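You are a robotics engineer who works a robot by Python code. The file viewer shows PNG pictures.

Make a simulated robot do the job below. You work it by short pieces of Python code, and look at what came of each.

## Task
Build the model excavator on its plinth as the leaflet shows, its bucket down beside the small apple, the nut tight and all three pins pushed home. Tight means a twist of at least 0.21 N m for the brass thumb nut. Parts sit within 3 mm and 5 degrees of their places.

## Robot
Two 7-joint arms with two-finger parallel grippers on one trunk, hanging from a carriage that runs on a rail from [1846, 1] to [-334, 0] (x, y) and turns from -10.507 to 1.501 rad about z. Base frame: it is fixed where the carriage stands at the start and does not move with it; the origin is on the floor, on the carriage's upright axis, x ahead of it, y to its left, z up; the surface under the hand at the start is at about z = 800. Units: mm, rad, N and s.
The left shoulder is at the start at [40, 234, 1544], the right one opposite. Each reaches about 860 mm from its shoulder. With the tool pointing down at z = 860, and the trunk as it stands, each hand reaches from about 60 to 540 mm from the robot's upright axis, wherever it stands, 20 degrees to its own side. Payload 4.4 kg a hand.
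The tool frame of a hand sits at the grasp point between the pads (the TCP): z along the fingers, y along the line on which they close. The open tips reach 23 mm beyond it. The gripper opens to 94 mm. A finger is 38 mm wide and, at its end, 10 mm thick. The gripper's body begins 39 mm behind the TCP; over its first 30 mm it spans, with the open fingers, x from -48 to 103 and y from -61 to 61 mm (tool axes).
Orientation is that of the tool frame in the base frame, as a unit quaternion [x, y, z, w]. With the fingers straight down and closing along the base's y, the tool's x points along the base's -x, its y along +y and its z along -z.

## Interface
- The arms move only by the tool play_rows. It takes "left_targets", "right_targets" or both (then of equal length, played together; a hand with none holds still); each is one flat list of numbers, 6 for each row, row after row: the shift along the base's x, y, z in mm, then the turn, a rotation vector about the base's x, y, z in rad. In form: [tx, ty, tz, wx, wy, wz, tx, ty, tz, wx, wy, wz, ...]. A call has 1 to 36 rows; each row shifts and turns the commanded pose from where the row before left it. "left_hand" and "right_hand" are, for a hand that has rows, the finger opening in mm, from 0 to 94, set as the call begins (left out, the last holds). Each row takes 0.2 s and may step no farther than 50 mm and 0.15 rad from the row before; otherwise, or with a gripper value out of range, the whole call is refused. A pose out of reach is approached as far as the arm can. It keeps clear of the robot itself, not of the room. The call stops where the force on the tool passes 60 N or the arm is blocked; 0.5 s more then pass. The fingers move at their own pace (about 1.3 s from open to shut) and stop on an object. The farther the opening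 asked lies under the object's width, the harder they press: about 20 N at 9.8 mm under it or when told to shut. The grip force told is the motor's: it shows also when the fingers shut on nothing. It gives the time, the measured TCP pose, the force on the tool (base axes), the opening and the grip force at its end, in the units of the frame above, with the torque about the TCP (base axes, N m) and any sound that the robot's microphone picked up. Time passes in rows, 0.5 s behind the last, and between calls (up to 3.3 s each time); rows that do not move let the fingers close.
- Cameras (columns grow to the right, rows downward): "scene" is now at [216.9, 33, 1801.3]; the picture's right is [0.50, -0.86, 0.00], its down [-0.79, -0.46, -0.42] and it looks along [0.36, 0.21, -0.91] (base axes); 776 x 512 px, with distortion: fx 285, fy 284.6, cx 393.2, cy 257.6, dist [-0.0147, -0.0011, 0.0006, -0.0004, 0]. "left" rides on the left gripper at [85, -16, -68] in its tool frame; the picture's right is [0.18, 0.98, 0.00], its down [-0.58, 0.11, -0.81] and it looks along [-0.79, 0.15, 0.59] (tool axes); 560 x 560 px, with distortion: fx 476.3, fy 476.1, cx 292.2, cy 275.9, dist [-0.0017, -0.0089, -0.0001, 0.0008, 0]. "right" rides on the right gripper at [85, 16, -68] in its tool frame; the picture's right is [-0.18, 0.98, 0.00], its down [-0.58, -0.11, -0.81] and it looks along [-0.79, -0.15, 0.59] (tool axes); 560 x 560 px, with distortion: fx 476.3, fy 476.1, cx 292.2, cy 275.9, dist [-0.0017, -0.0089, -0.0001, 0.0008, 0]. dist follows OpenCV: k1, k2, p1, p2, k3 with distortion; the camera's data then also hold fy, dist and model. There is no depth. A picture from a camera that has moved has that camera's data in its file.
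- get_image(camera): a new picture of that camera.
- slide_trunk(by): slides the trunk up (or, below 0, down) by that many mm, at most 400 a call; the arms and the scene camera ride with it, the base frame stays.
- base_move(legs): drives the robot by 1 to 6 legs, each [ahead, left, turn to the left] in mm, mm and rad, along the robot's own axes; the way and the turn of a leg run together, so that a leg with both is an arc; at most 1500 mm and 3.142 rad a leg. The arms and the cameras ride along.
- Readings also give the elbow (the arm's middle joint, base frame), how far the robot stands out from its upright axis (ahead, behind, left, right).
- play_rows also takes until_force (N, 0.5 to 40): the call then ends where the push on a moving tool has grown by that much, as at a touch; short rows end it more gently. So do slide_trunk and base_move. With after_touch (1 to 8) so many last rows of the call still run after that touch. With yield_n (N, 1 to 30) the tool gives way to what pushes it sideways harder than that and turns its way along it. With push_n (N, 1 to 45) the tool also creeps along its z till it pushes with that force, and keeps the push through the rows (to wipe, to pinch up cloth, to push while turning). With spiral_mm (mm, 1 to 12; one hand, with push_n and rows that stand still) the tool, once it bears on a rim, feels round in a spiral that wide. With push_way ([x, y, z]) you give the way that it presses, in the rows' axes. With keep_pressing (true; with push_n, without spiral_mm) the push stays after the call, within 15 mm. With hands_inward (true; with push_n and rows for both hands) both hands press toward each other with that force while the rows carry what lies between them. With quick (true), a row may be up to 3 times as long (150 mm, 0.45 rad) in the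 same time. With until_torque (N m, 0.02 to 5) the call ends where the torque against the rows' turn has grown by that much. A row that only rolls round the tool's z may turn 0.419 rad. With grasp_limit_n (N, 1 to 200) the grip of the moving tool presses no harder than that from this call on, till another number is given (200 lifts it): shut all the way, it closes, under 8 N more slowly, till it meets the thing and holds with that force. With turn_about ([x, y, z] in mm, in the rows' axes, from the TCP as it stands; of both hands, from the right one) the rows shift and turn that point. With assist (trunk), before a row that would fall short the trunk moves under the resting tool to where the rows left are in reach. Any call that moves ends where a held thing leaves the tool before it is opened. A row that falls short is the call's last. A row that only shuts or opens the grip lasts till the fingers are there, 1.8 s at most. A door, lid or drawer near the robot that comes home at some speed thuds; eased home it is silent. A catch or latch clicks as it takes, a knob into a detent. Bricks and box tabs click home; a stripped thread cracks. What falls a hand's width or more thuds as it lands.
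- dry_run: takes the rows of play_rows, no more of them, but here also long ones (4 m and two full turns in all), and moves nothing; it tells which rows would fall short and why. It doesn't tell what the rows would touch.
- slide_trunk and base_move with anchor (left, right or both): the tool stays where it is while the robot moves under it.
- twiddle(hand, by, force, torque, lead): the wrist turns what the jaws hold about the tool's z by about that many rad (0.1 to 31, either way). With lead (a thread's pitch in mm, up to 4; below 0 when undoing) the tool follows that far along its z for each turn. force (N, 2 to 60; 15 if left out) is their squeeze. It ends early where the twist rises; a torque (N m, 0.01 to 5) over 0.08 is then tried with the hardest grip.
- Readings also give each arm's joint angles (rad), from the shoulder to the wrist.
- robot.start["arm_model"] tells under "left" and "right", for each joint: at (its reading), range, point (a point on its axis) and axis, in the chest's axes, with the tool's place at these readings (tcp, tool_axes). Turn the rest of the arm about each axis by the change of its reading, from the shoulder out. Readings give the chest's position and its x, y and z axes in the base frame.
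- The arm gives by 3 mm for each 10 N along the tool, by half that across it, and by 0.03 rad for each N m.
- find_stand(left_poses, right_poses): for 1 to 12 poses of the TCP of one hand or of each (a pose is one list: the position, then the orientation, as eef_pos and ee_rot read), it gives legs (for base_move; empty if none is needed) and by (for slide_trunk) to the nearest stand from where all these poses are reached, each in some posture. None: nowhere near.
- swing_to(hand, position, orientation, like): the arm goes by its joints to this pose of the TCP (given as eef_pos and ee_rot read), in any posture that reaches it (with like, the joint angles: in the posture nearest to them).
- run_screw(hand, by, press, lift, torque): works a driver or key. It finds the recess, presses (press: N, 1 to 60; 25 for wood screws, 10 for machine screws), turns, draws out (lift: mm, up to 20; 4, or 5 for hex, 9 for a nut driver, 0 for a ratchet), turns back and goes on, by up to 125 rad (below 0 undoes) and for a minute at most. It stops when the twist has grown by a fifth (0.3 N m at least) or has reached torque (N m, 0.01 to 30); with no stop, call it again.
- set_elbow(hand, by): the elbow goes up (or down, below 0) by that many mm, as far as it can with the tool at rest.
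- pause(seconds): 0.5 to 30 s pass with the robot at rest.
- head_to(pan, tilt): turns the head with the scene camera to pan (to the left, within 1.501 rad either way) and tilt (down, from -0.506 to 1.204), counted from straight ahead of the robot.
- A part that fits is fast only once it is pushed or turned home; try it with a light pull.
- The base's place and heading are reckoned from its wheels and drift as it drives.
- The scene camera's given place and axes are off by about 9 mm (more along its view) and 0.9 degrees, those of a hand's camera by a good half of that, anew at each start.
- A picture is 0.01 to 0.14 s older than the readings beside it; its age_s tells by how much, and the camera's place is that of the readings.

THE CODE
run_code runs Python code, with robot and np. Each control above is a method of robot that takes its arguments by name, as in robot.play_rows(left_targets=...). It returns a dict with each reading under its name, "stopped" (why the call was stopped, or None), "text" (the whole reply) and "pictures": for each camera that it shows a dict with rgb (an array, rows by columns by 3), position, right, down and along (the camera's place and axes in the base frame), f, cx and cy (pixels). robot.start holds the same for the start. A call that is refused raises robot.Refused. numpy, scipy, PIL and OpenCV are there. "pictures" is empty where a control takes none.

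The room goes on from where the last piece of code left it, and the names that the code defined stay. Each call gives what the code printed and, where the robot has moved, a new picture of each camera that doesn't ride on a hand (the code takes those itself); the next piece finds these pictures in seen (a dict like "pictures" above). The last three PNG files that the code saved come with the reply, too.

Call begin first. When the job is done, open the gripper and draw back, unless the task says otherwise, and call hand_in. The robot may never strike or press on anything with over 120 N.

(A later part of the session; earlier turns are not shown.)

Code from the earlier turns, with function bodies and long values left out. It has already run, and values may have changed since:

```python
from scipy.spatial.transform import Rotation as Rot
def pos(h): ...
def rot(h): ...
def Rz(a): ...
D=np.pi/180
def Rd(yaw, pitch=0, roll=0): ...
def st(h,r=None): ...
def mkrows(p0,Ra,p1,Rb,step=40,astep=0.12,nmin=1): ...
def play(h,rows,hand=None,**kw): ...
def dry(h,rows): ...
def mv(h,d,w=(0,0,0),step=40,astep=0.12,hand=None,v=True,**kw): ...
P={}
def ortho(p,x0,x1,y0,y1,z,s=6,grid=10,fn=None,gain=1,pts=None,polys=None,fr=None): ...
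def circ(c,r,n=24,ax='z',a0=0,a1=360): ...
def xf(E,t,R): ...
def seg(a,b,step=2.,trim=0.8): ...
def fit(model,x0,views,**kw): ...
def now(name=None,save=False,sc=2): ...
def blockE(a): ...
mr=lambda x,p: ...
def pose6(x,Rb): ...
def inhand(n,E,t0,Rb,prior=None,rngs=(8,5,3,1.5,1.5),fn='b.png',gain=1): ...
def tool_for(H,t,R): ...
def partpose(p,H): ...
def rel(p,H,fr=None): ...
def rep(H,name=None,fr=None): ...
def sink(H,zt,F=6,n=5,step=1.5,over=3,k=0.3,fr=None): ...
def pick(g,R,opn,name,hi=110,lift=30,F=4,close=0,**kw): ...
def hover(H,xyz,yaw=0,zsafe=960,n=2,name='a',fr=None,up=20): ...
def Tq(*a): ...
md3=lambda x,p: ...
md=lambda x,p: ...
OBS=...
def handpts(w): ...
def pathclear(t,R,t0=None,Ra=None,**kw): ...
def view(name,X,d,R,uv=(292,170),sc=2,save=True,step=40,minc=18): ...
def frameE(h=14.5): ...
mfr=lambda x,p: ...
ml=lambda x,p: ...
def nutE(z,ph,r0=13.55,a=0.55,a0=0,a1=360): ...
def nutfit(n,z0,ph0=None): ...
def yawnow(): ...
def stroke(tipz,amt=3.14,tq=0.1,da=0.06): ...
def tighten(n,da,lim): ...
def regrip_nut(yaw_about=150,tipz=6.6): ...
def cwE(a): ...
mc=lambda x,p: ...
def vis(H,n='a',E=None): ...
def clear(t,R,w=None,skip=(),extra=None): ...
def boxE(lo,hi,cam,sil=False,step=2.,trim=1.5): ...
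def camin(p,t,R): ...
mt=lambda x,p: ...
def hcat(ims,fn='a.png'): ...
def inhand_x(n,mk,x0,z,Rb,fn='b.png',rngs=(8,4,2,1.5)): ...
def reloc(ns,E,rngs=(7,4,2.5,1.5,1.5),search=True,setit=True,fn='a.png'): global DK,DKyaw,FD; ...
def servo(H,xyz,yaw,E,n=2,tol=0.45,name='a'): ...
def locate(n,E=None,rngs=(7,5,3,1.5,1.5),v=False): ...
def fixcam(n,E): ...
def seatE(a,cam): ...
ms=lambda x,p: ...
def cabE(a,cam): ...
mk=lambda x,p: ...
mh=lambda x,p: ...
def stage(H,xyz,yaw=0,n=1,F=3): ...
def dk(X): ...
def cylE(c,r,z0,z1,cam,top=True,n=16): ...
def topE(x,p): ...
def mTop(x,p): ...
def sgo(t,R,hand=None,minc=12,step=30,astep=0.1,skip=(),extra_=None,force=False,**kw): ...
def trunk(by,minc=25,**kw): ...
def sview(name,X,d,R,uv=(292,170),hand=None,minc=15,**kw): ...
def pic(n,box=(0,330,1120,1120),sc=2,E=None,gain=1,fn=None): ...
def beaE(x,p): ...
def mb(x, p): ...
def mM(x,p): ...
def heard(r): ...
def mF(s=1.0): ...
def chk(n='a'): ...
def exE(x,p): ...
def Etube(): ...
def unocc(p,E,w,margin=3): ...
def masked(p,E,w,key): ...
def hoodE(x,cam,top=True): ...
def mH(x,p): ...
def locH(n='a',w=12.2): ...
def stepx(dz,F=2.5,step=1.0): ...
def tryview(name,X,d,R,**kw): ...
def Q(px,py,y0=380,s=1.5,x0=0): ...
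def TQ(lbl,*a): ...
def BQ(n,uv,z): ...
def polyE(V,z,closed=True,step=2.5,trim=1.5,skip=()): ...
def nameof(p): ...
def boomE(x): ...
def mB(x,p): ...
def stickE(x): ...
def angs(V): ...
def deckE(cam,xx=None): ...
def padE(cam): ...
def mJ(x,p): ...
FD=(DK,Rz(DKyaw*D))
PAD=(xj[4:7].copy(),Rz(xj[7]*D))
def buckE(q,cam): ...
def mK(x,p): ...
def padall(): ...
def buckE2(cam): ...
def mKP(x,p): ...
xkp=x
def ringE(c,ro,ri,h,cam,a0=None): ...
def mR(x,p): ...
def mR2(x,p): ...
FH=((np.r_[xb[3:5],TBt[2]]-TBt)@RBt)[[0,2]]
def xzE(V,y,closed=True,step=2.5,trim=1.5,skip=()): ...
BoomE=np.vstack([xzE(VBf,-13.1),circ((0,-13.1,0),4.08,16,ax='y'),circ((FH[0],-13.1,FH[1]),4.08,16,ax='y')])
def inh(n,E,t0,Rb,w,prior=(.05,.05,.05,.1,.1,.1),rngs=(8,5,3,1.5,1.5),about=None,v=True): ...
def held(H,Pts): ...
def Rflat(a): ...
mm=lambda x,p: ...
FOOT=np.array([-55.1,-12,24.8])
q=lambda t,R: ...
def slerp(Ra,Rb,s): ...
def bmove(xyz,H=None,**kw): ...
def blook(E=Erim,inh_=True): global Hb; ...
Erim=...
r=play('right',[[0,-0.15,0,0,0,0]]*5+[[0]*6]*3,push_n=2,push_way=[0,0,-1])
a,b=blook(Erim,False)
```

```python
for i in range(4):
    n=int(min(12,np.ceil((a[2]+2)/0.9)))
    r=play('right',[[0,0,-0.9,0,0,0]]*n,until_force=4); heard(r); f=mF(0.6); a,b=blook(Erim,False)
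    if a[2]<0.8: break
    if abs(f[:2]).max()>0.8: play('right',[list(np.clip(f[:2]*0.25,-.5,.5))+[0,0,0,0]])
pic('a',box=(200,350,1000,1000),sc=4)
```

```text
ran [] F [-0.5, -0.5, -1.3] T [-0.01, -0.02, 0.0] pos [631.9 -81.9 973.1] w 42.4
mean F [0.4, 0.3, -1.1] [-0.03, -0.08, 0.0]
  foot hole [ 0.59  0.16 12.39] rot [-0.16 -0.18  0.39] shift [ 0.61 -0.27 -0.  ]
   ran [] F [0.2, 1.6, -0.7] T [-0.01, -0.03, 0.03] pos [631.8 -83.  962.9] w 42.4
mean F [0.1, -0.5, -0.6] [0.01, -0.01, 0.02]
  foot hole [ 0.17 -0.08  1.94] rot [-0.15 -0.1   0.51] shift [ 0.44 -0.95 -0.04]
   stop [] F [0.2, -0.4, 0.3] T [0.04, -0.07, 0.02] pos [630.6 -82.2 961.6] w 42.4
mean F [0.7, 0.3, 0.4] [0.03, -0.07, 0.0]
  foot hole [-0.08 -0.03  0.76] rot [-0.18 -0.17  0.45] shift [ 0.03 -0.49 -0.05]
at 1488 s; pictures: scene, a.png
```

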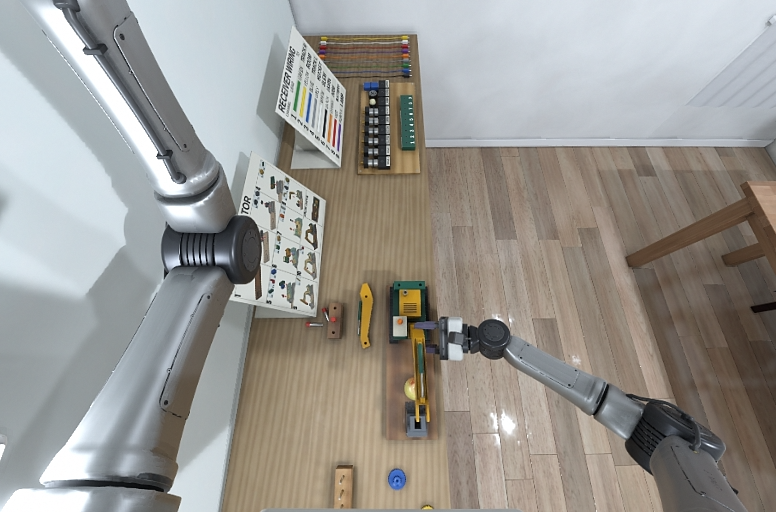

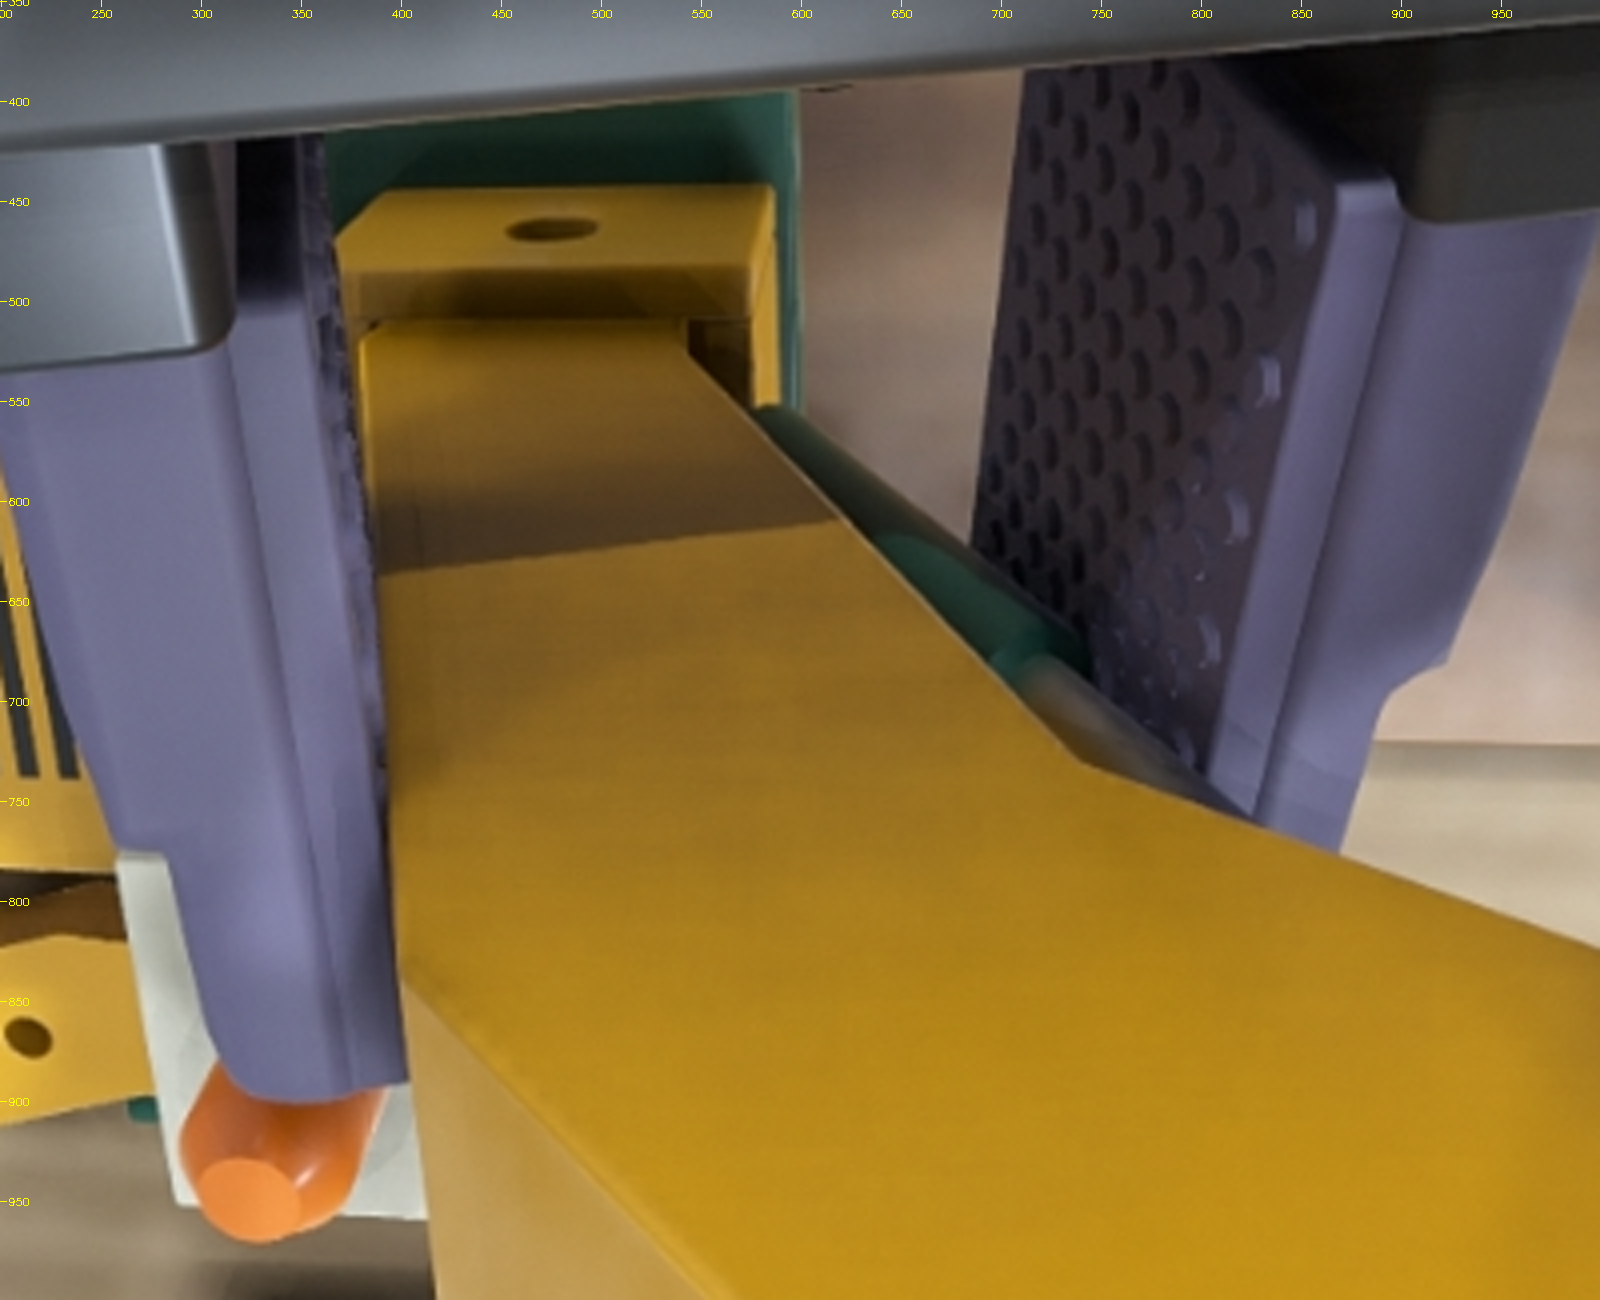

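```python
ft=FD[0]+FD[1]@FOOT-pos('right')
r=play('right',[[0,0,0,0.001,0.001,-0.004]]*2,turn_about=[float(v) for v in ft]); heard(r)
r=play('right',[[0]*6]*8,push_n=6,push_way=[0,0,-1]); heard(r); a,b=blook(Erim,False)
r=play('right',[[0,0,0.5,0,0,0]]*2); heard(r)
r=play('right',[[0]*6]*5,hand=58); heard(r); now('bs2')
zt=rot('right')[:,2]
r=mv('right',-zt*55,step=5,until_force=3,v=False); heard(r)
BP=(FD[0]+FD[1]@FOOT,FD[1])
OBS['boomL']=(605,670,-79,-50,1000,895); OBS['boomU']=(450,650,-79,-48,1055,990); OBS['boomM']=(585,640,-79,-50,1020,950)
p=now('bs3'); pic('bs3',box=(0,380,1120,1120),sc=3,E=xf(BoomE,*BP))
```

```text
ran [] F [-1.4, 1.0, 1.0] T [-0.04, 0.05, 0.02] pos [630.5 -82.1 961.6] w 42.4
   ran [] F [-3.7, -1.5, 7.2] T [-0.01, -0.04, 0.07] pos [630.5 -82.1 961.5] w 42.4
  foot hole [-0.01 -0.04  0.96] rot [-0.07 -0.16  0.01] shift [ 0.18 -0.24 -0.02]
   ran [] F [-0.3, -0.2, 0.0] T [0.0, 0.0, 0.01] pos [630.5 -82.  961.6] w 42.4
   ran [] F [0.1, 0.4, -0.1] T [0.01, 0.04, -0.04] pos [630.4 -82.  961.6] w 58.3
   ran [] F [0.0, -0.7, 0.4] T [0.0, -0.01, 0.03] pos [ 627.3 -136.3  975.3] w 58.3
at 1497 s; pictures: scene, bs3.png
```

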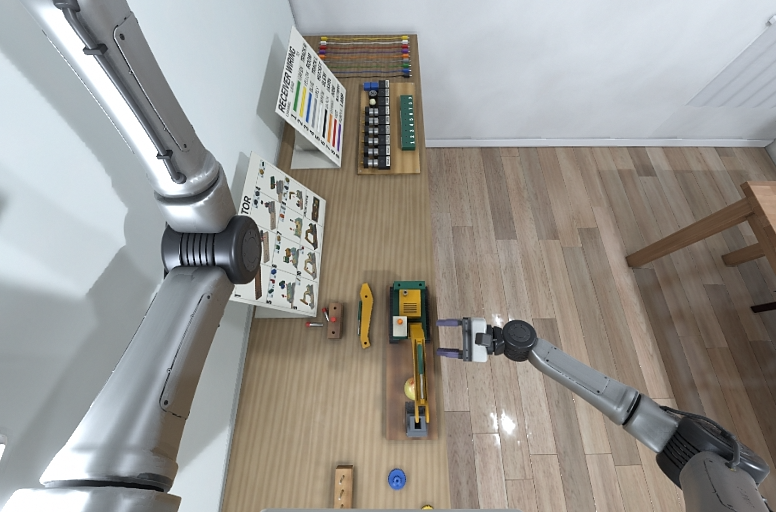

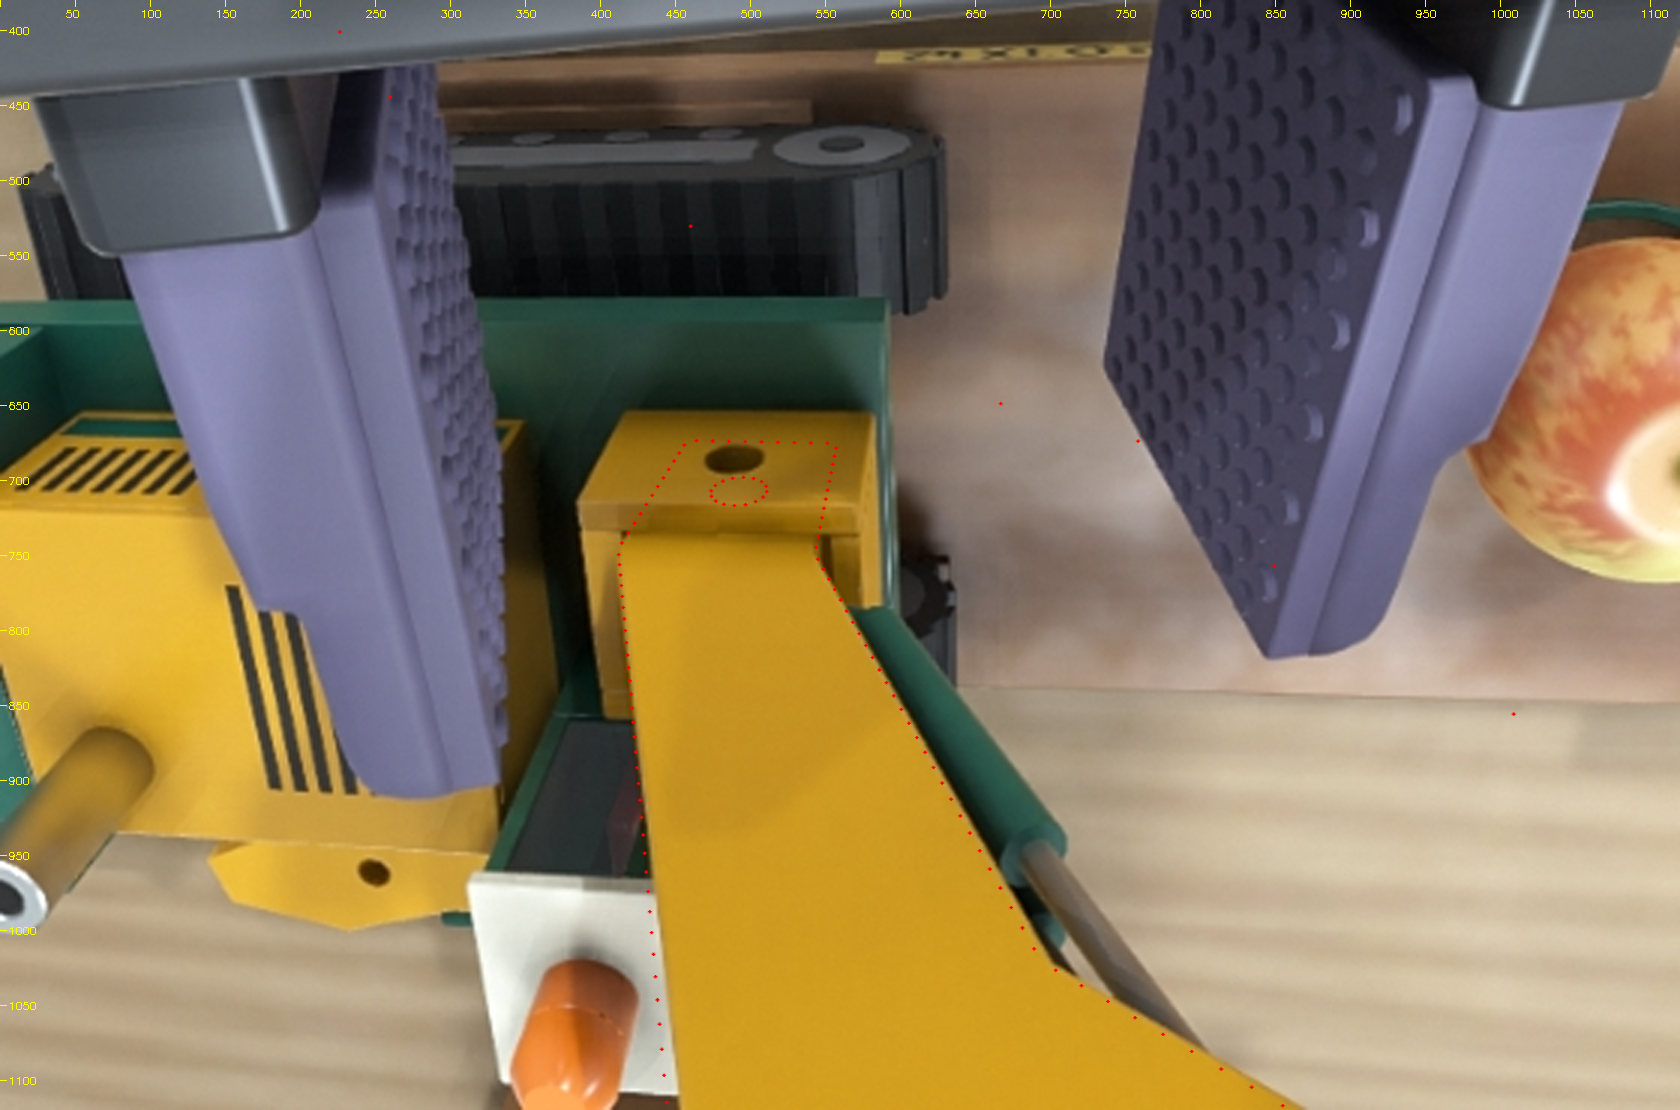

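```python
sgo([600,-230,1000],rot('right'),hand=94); st('right')
Rc=rot('right'); Rt=Rd(90,45)
for nm,seq in (('a',[Rd(0,0,60),Rd(45,30,30),Rt]),('b',[Rd(-45,-30,30),Rd(0,0,20),Rd(60,20,0),Rt])):
    rows=[]; Ra=Rc; t=pos('right')
    for Rn in seq: rows+=mkrows(t,Ra,t,Rn,45,0.3); Ra=Rn
    print(nm,len(rows),dry('right',rows[:36]))
```

```text
right t 1498.3 pos [ 597.9 -229.7 1001.3] yaw -90.7 z [ 0.09   0.964 -0.251] F [0.4, 0.7, -0.1] T [-0.03, -0.02, 0.01] w 94.1 gf 0.1 stop None
    j [-0.019, 1.031, -0.848, 1.794, 2.503, -0.759, 0.719] elb [367.5, -544.2, 1232.2] out [637.0, 94.0, 305.0, 625.0] base [324.0, 5.1, -0.019] chest z 1446.1
a 12 every row is in reach
b 14 every row is in reach
at 1498 s; pictures: scene
```

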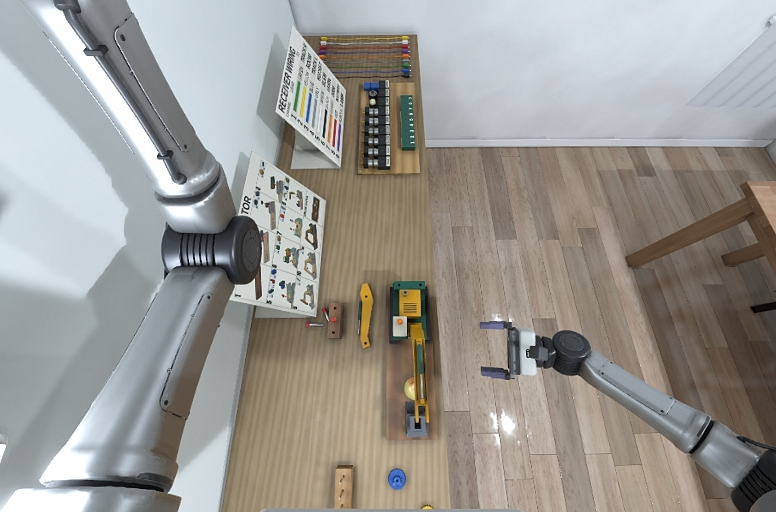

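```python
t=np.array([600,-230,1000.])
for Rn in [Rd(0,0,60),Rd(45,30,30),Rt]:
    sgo(t,Rn,astep=0.12,minc=30)
st('right')
tryview('v1',[550,-77,960],360,Rd(90,45))
tryview('v2',[653,-83,897],190,Rd(98,50))
tryview('v3',[470,-77,1020],200,Rd(90,45))
```

```text
right t 1505.1 pos [ 600.7 -229.4 1000.3] yaw 89.9 z [-0.     0.709 -0.705] F [0.6, 0.7, -0.3] T [0.0, 0.04, 0.01] w 94.1 gf 0.1 stop None
    j [0.087, 1.084, -0.885, 2.032, 1.508, -0.723, -1.178] elb [389.9, -558.0, 1251.2] out [637.0, 94.0, 305.0, 635.0] base [324.0, 5.1, -0.019] chest z 1445.9
v1 [ 520.9 -326.   998.9] (217.3, 'boomU')
v2 [ 658.2 -164.8  916.5] (28.3, 'deck')
v3 [ 460.2 -167.5 1046.2] (59.1, 'boomU')
at 1512 s; pictures: scene, v1.png, v2.png, v3.png
```

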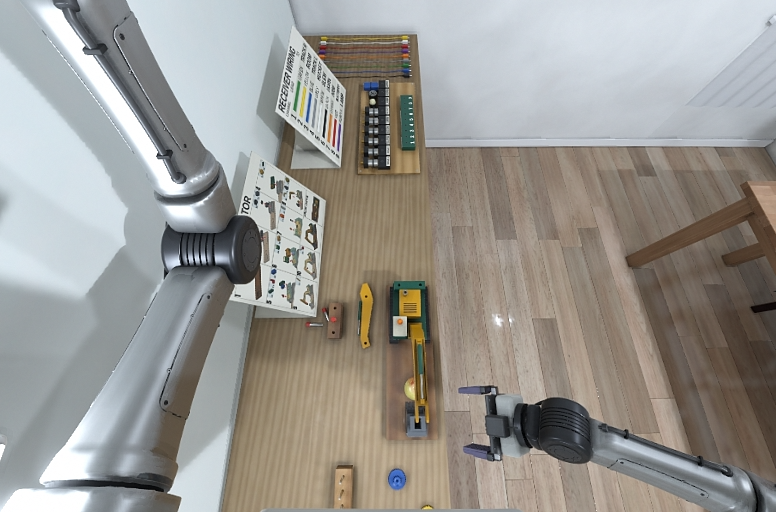

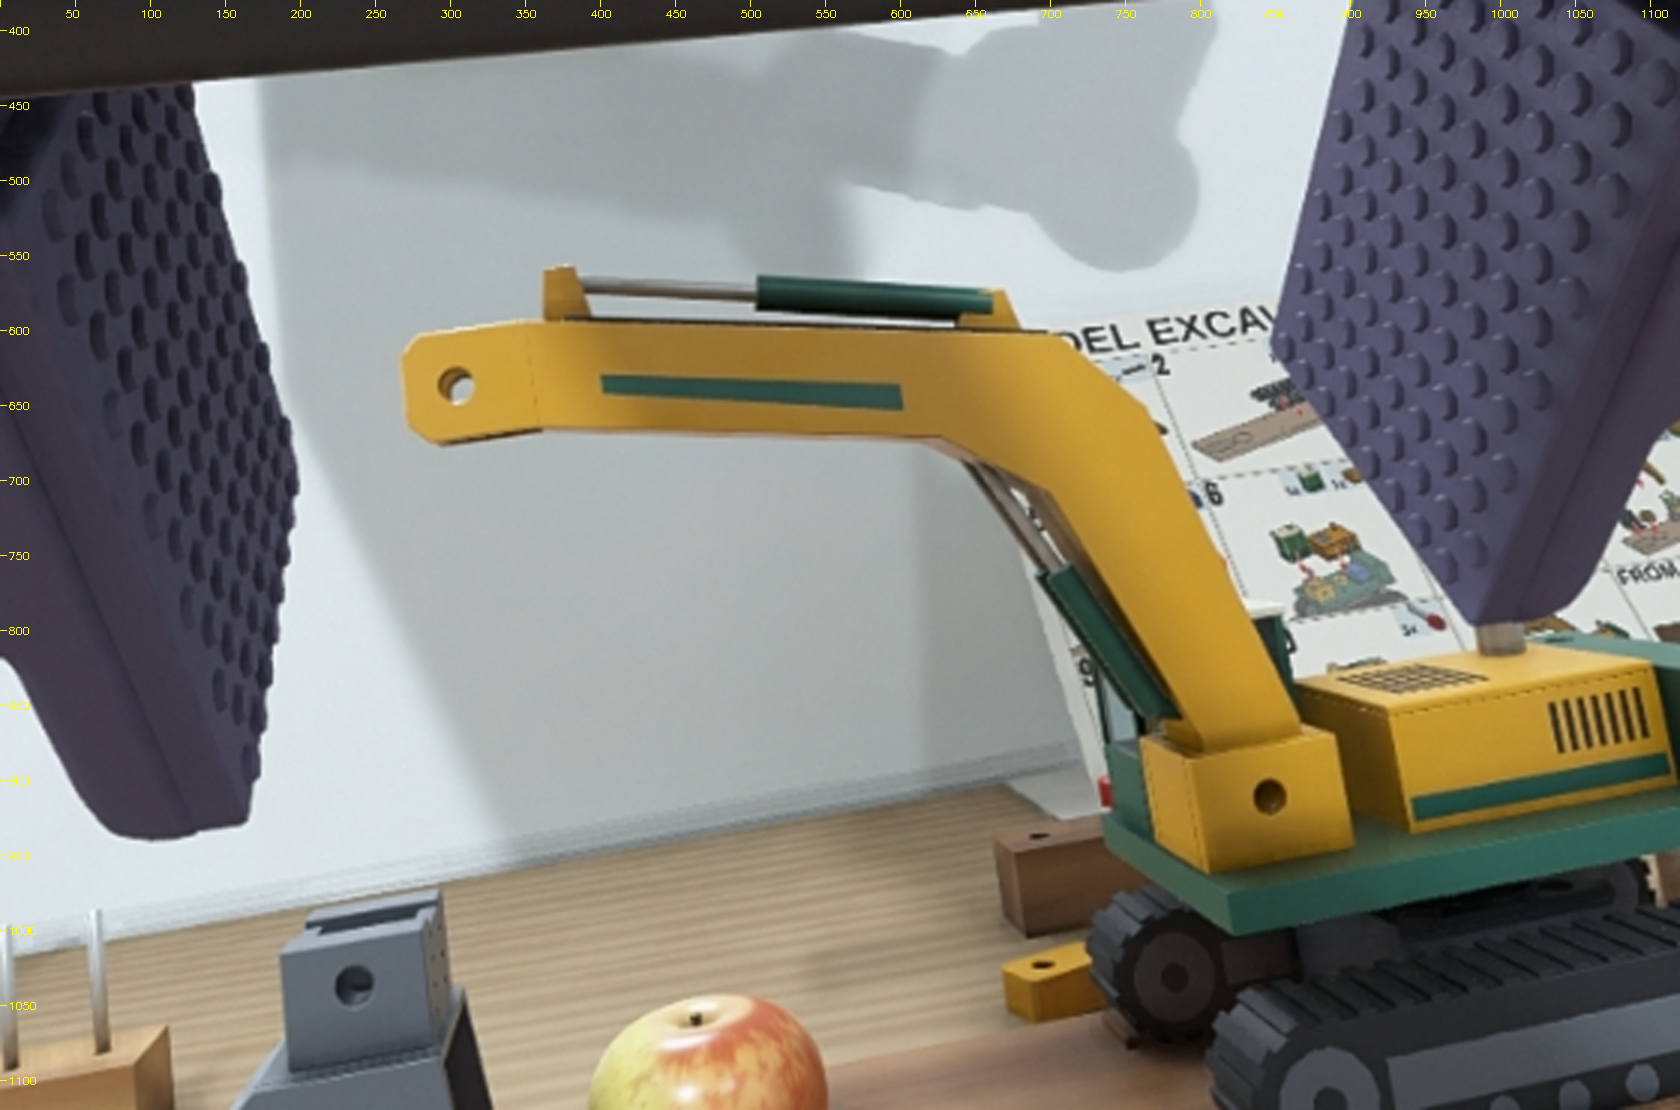

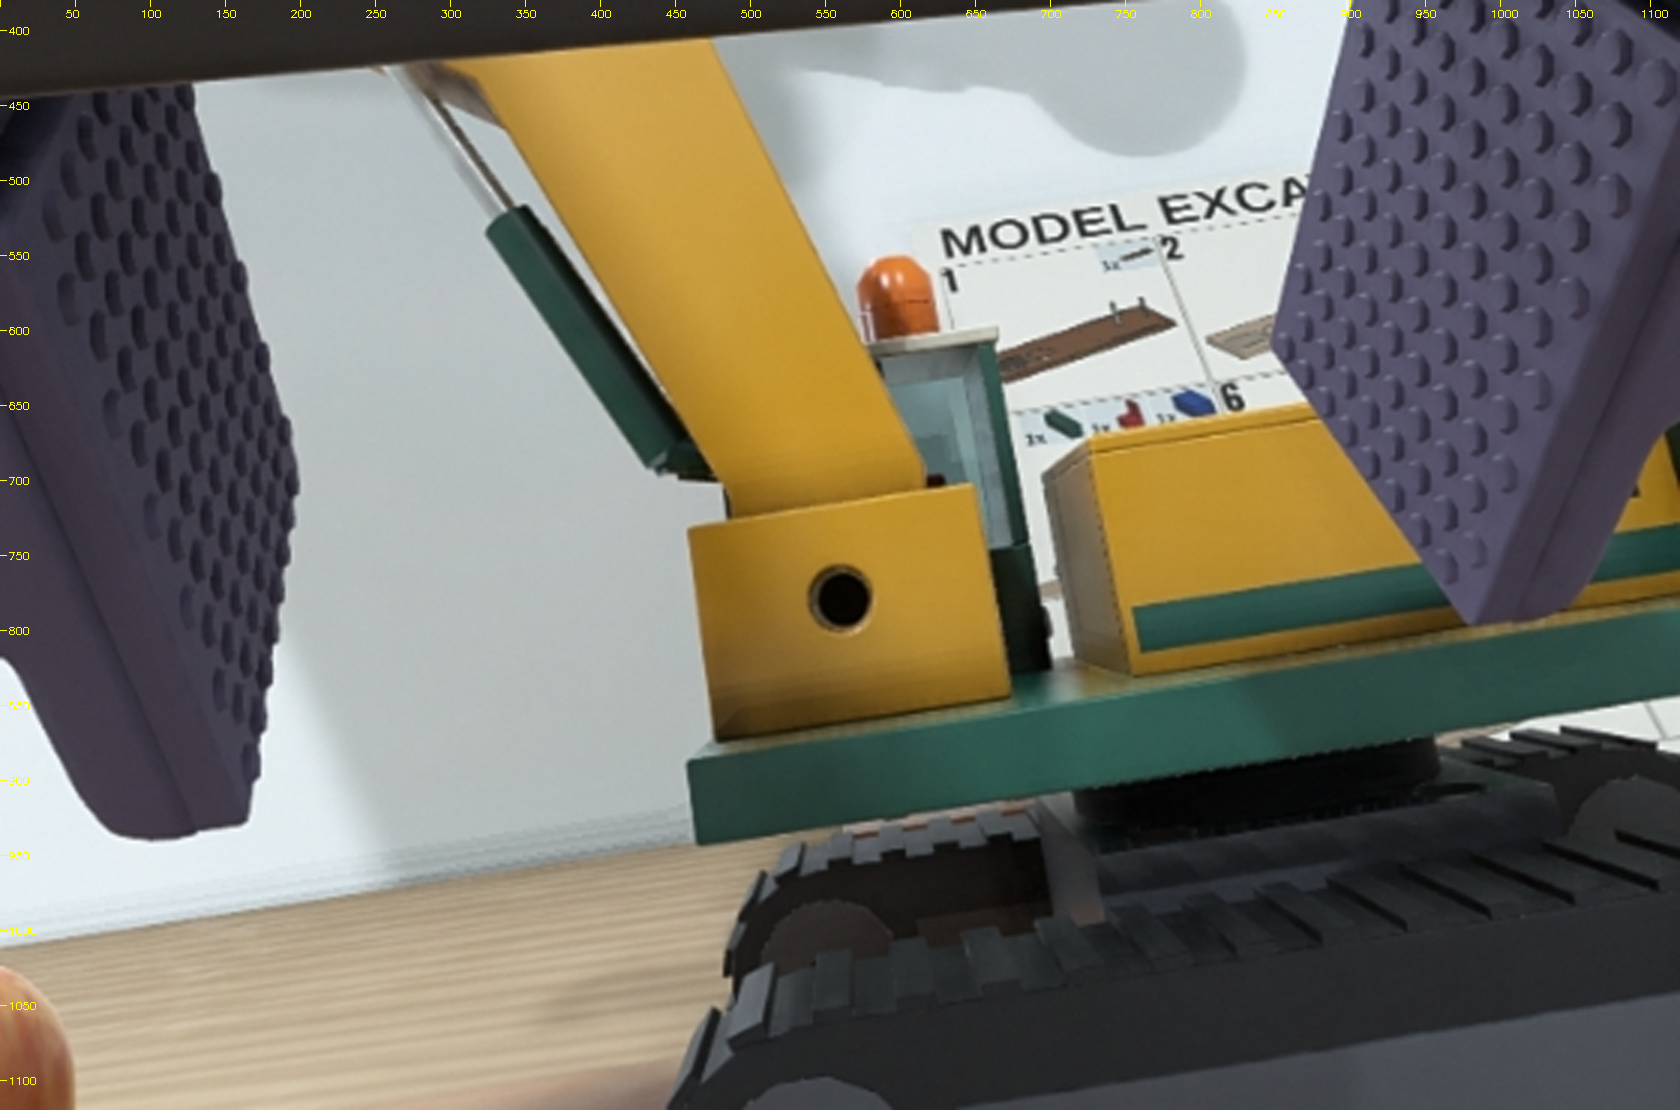

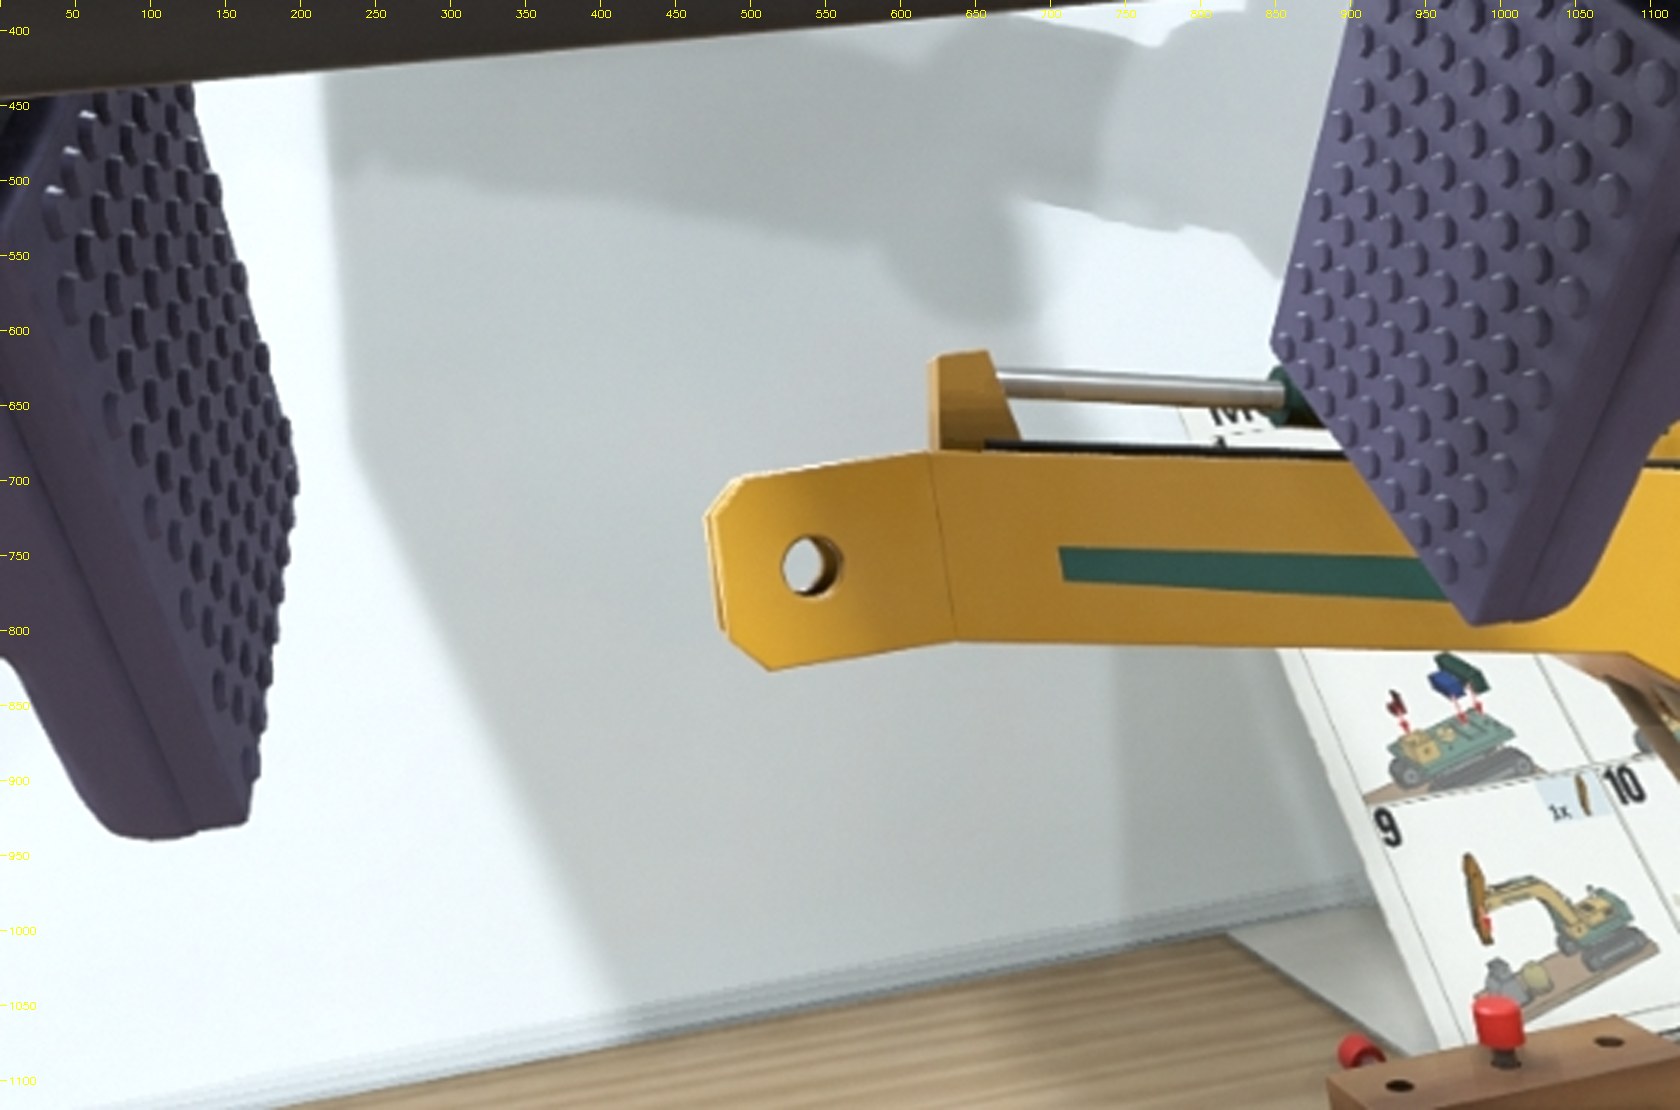

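```python
sgo([450,-170,1110],Rd(85,15))
tryview('v4',[465,-63,1000],230,Rd(85,-10))
Eup=BoomE[(BoomE[:,2]>17)]
def sockE(): return np.vstack([seg((-73.75,-30.2,38),(-35.45,-30.2,38)),seg((-73.75,-30.2,10),(-35.45,-30.2,10)),seg((-35.45,-30.2,10),(-35.45,-30.2,38)),circ((-55.1,-30.2,24.8),4.2,16,ax='y'),seg((-75,-44.7,10),(20,-44.7,10)),seg((-75,-44.7,0),(20,-44.7,0))])
KP=(PAD[0]+PAD[1]@np.r_[xkp[:2],0.3],PAD[1]@Rz(xkp[2]*D))
def boomP(x): return FD[0]+FD[1]@(FOOT+x[:3]),FD[1]@Rot.from_rotvec(np.array(x[3:6])*D).as_matrix()
def mV(x,p):
    n=nameof(p); E=[xf(Eup,*boomP(x))]
    if n in('v1','v2'): E.append(xf(sockE(),*FD))
    if n in('v1','v4'): E.append(xf(buckE2(np.array([0,-100,100.])),KP[0]+np.r_[x[6:8],0],KP[1]))
    return masked(p,np.vstack(E),94,'V')
xv=fit(mV,[0,0,0.5,0,-1.2,0,0,0],[n for n in('v1','v2','v3','v4') if n in P],shift=True,rngs=(7,5,3,1.5,1.5),prior=[.3,1,.3,.1,.01,.1,.1,.1])
BP=boomP(xv); fh=BP[0]+BP[1]@np.array([FH[0],0,FH[1]]); kh=KP[0]+np.r_[xv[6:8],0]+KP[1]@np.array([0,0,72.0])
print('fork hole',fh,dk(fh),'bucket hole',kh,dk(kh),'diff',FD[1].T@(fh-kh),np.linalg.norm(fh-kh))
for n in('v1','v4'):
    if n in P: pic(n,box=(0,380,1120,1120),sc=3,E=mV(xv,P[n]))
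```

```text
Traceback (most recent call last):
  File "code197", line 2, in <module>
    sgo([450,-170,1110],Rd(85,15))
    ~~~^^^^^^^^^^^^^^^^^^^^^^^^^^^
  File "code125", line 9, in sgo
    if 'every row' not in txt: raise RuntimeError(txt)
                               ^^^^^^^^^^^^^^^^^^^^^^^
RuntimeError: right hand would fall short: row 1, 2, 3, 4 (row 1: joint 4 at its end (1 is at the shoulder); short by 4.0 mm and 0.017 rad; the last pose is in reach with the trunk moved by 100.0 mm; with assist the robot looks for a place from which the rows are in reach)
at 1512 s; pictures: scene
```

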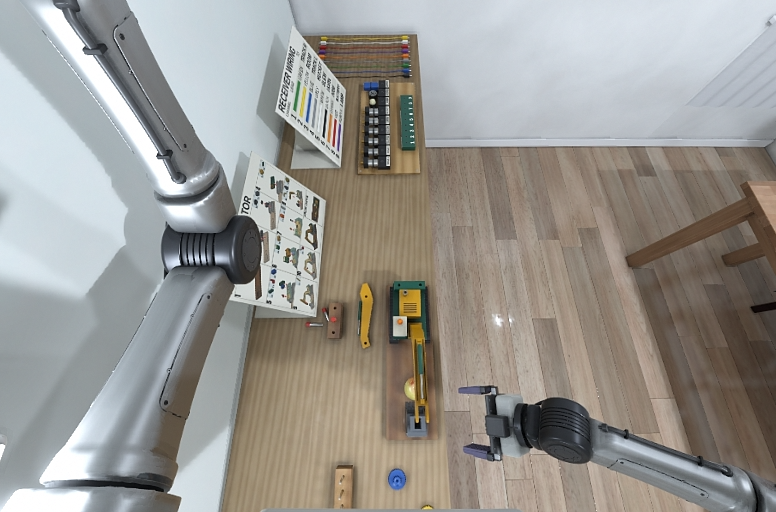

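```python
trunk(110)
sgo([450,-150,1140],Rd(85,15))
tryview('v4',[465,-63,1010],220,Rd(85,-12))
sgo([430,-90,1140],Rd(40,0))
tryview('v5',[460,-63,990],260,Rd(8,-5))
```

```text
right t 1513.9 pos [ 460.5 -168.  1155.8] yaw 89.9 z [ 0.005  0.713 -0.702] F [0.0, -1.1, -0.3] T [0.01, 0.01, 0.02] w 94.1 gf 0.0 stop None
    j [-0.215, 1.145, -0.93, 2.431, 0.843, -0.621, -0.66] elb [334.6, -565.4, 1379.6] out [636.0, 94.0, 305.0, 639.0] base [324.0, 5.1, -0.019] chest z 1554.1
Traceback (most recent call last):
  File "code198", line 3, in <module>
    sgo([450,-150,1140],Rd(85,15))
    ~~~^^^^^^^^^^^^^^^^^^^^^^^^^^^
  File "code125", line 9, in sgo
    if 'every row' not in txt: raise RuntimeError(txt)
                               ^^^^^^^^^^^^^^^^^^^^^^^
RuntimeError: right hand would fall short: row 3, 4 (row 3: joint 4 at its end (1 is at the shoulder); short by 3.0 mm and 0.07 rad; the last pose is in reach with the trunk moved by 50.0 mm; with assist the robot looks for a place from which the rows are in reach)
at 1514 s; pictures: scene
```

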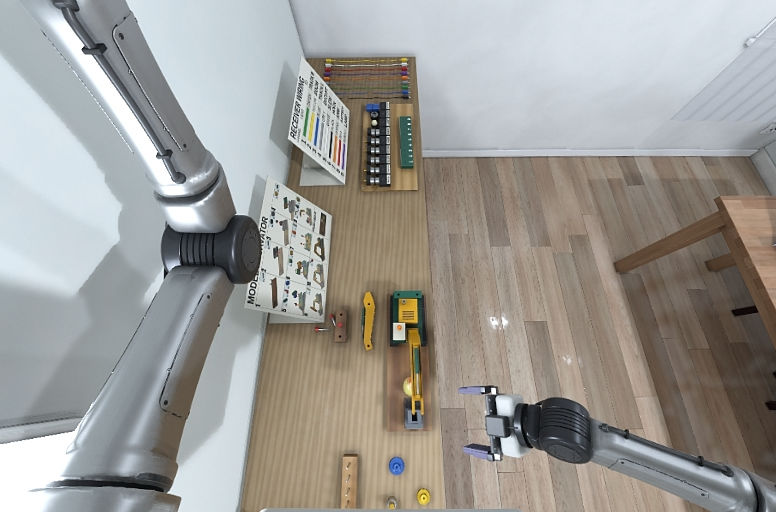

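```python
sgo([460,-160,1090],Rd(88,25))
tryview('v4',[465,-63,1000],215,Rd(88,3)) or tryview('v4',[465,-63,1000],215,Rd(88,15))
sgo([420,-130,1090],Rd(50,10))
tryview('v5',[455,-63,970],250,Rd(10,5))
```

```text
v4 [ 452.5 -122.  1091. ] (28.3, 'boomU')
v5 [ 368.3  -64.  1082.1] (60.0, 'boomU')
at 1521 s; pictures: scene, v4.png, v5.png
```

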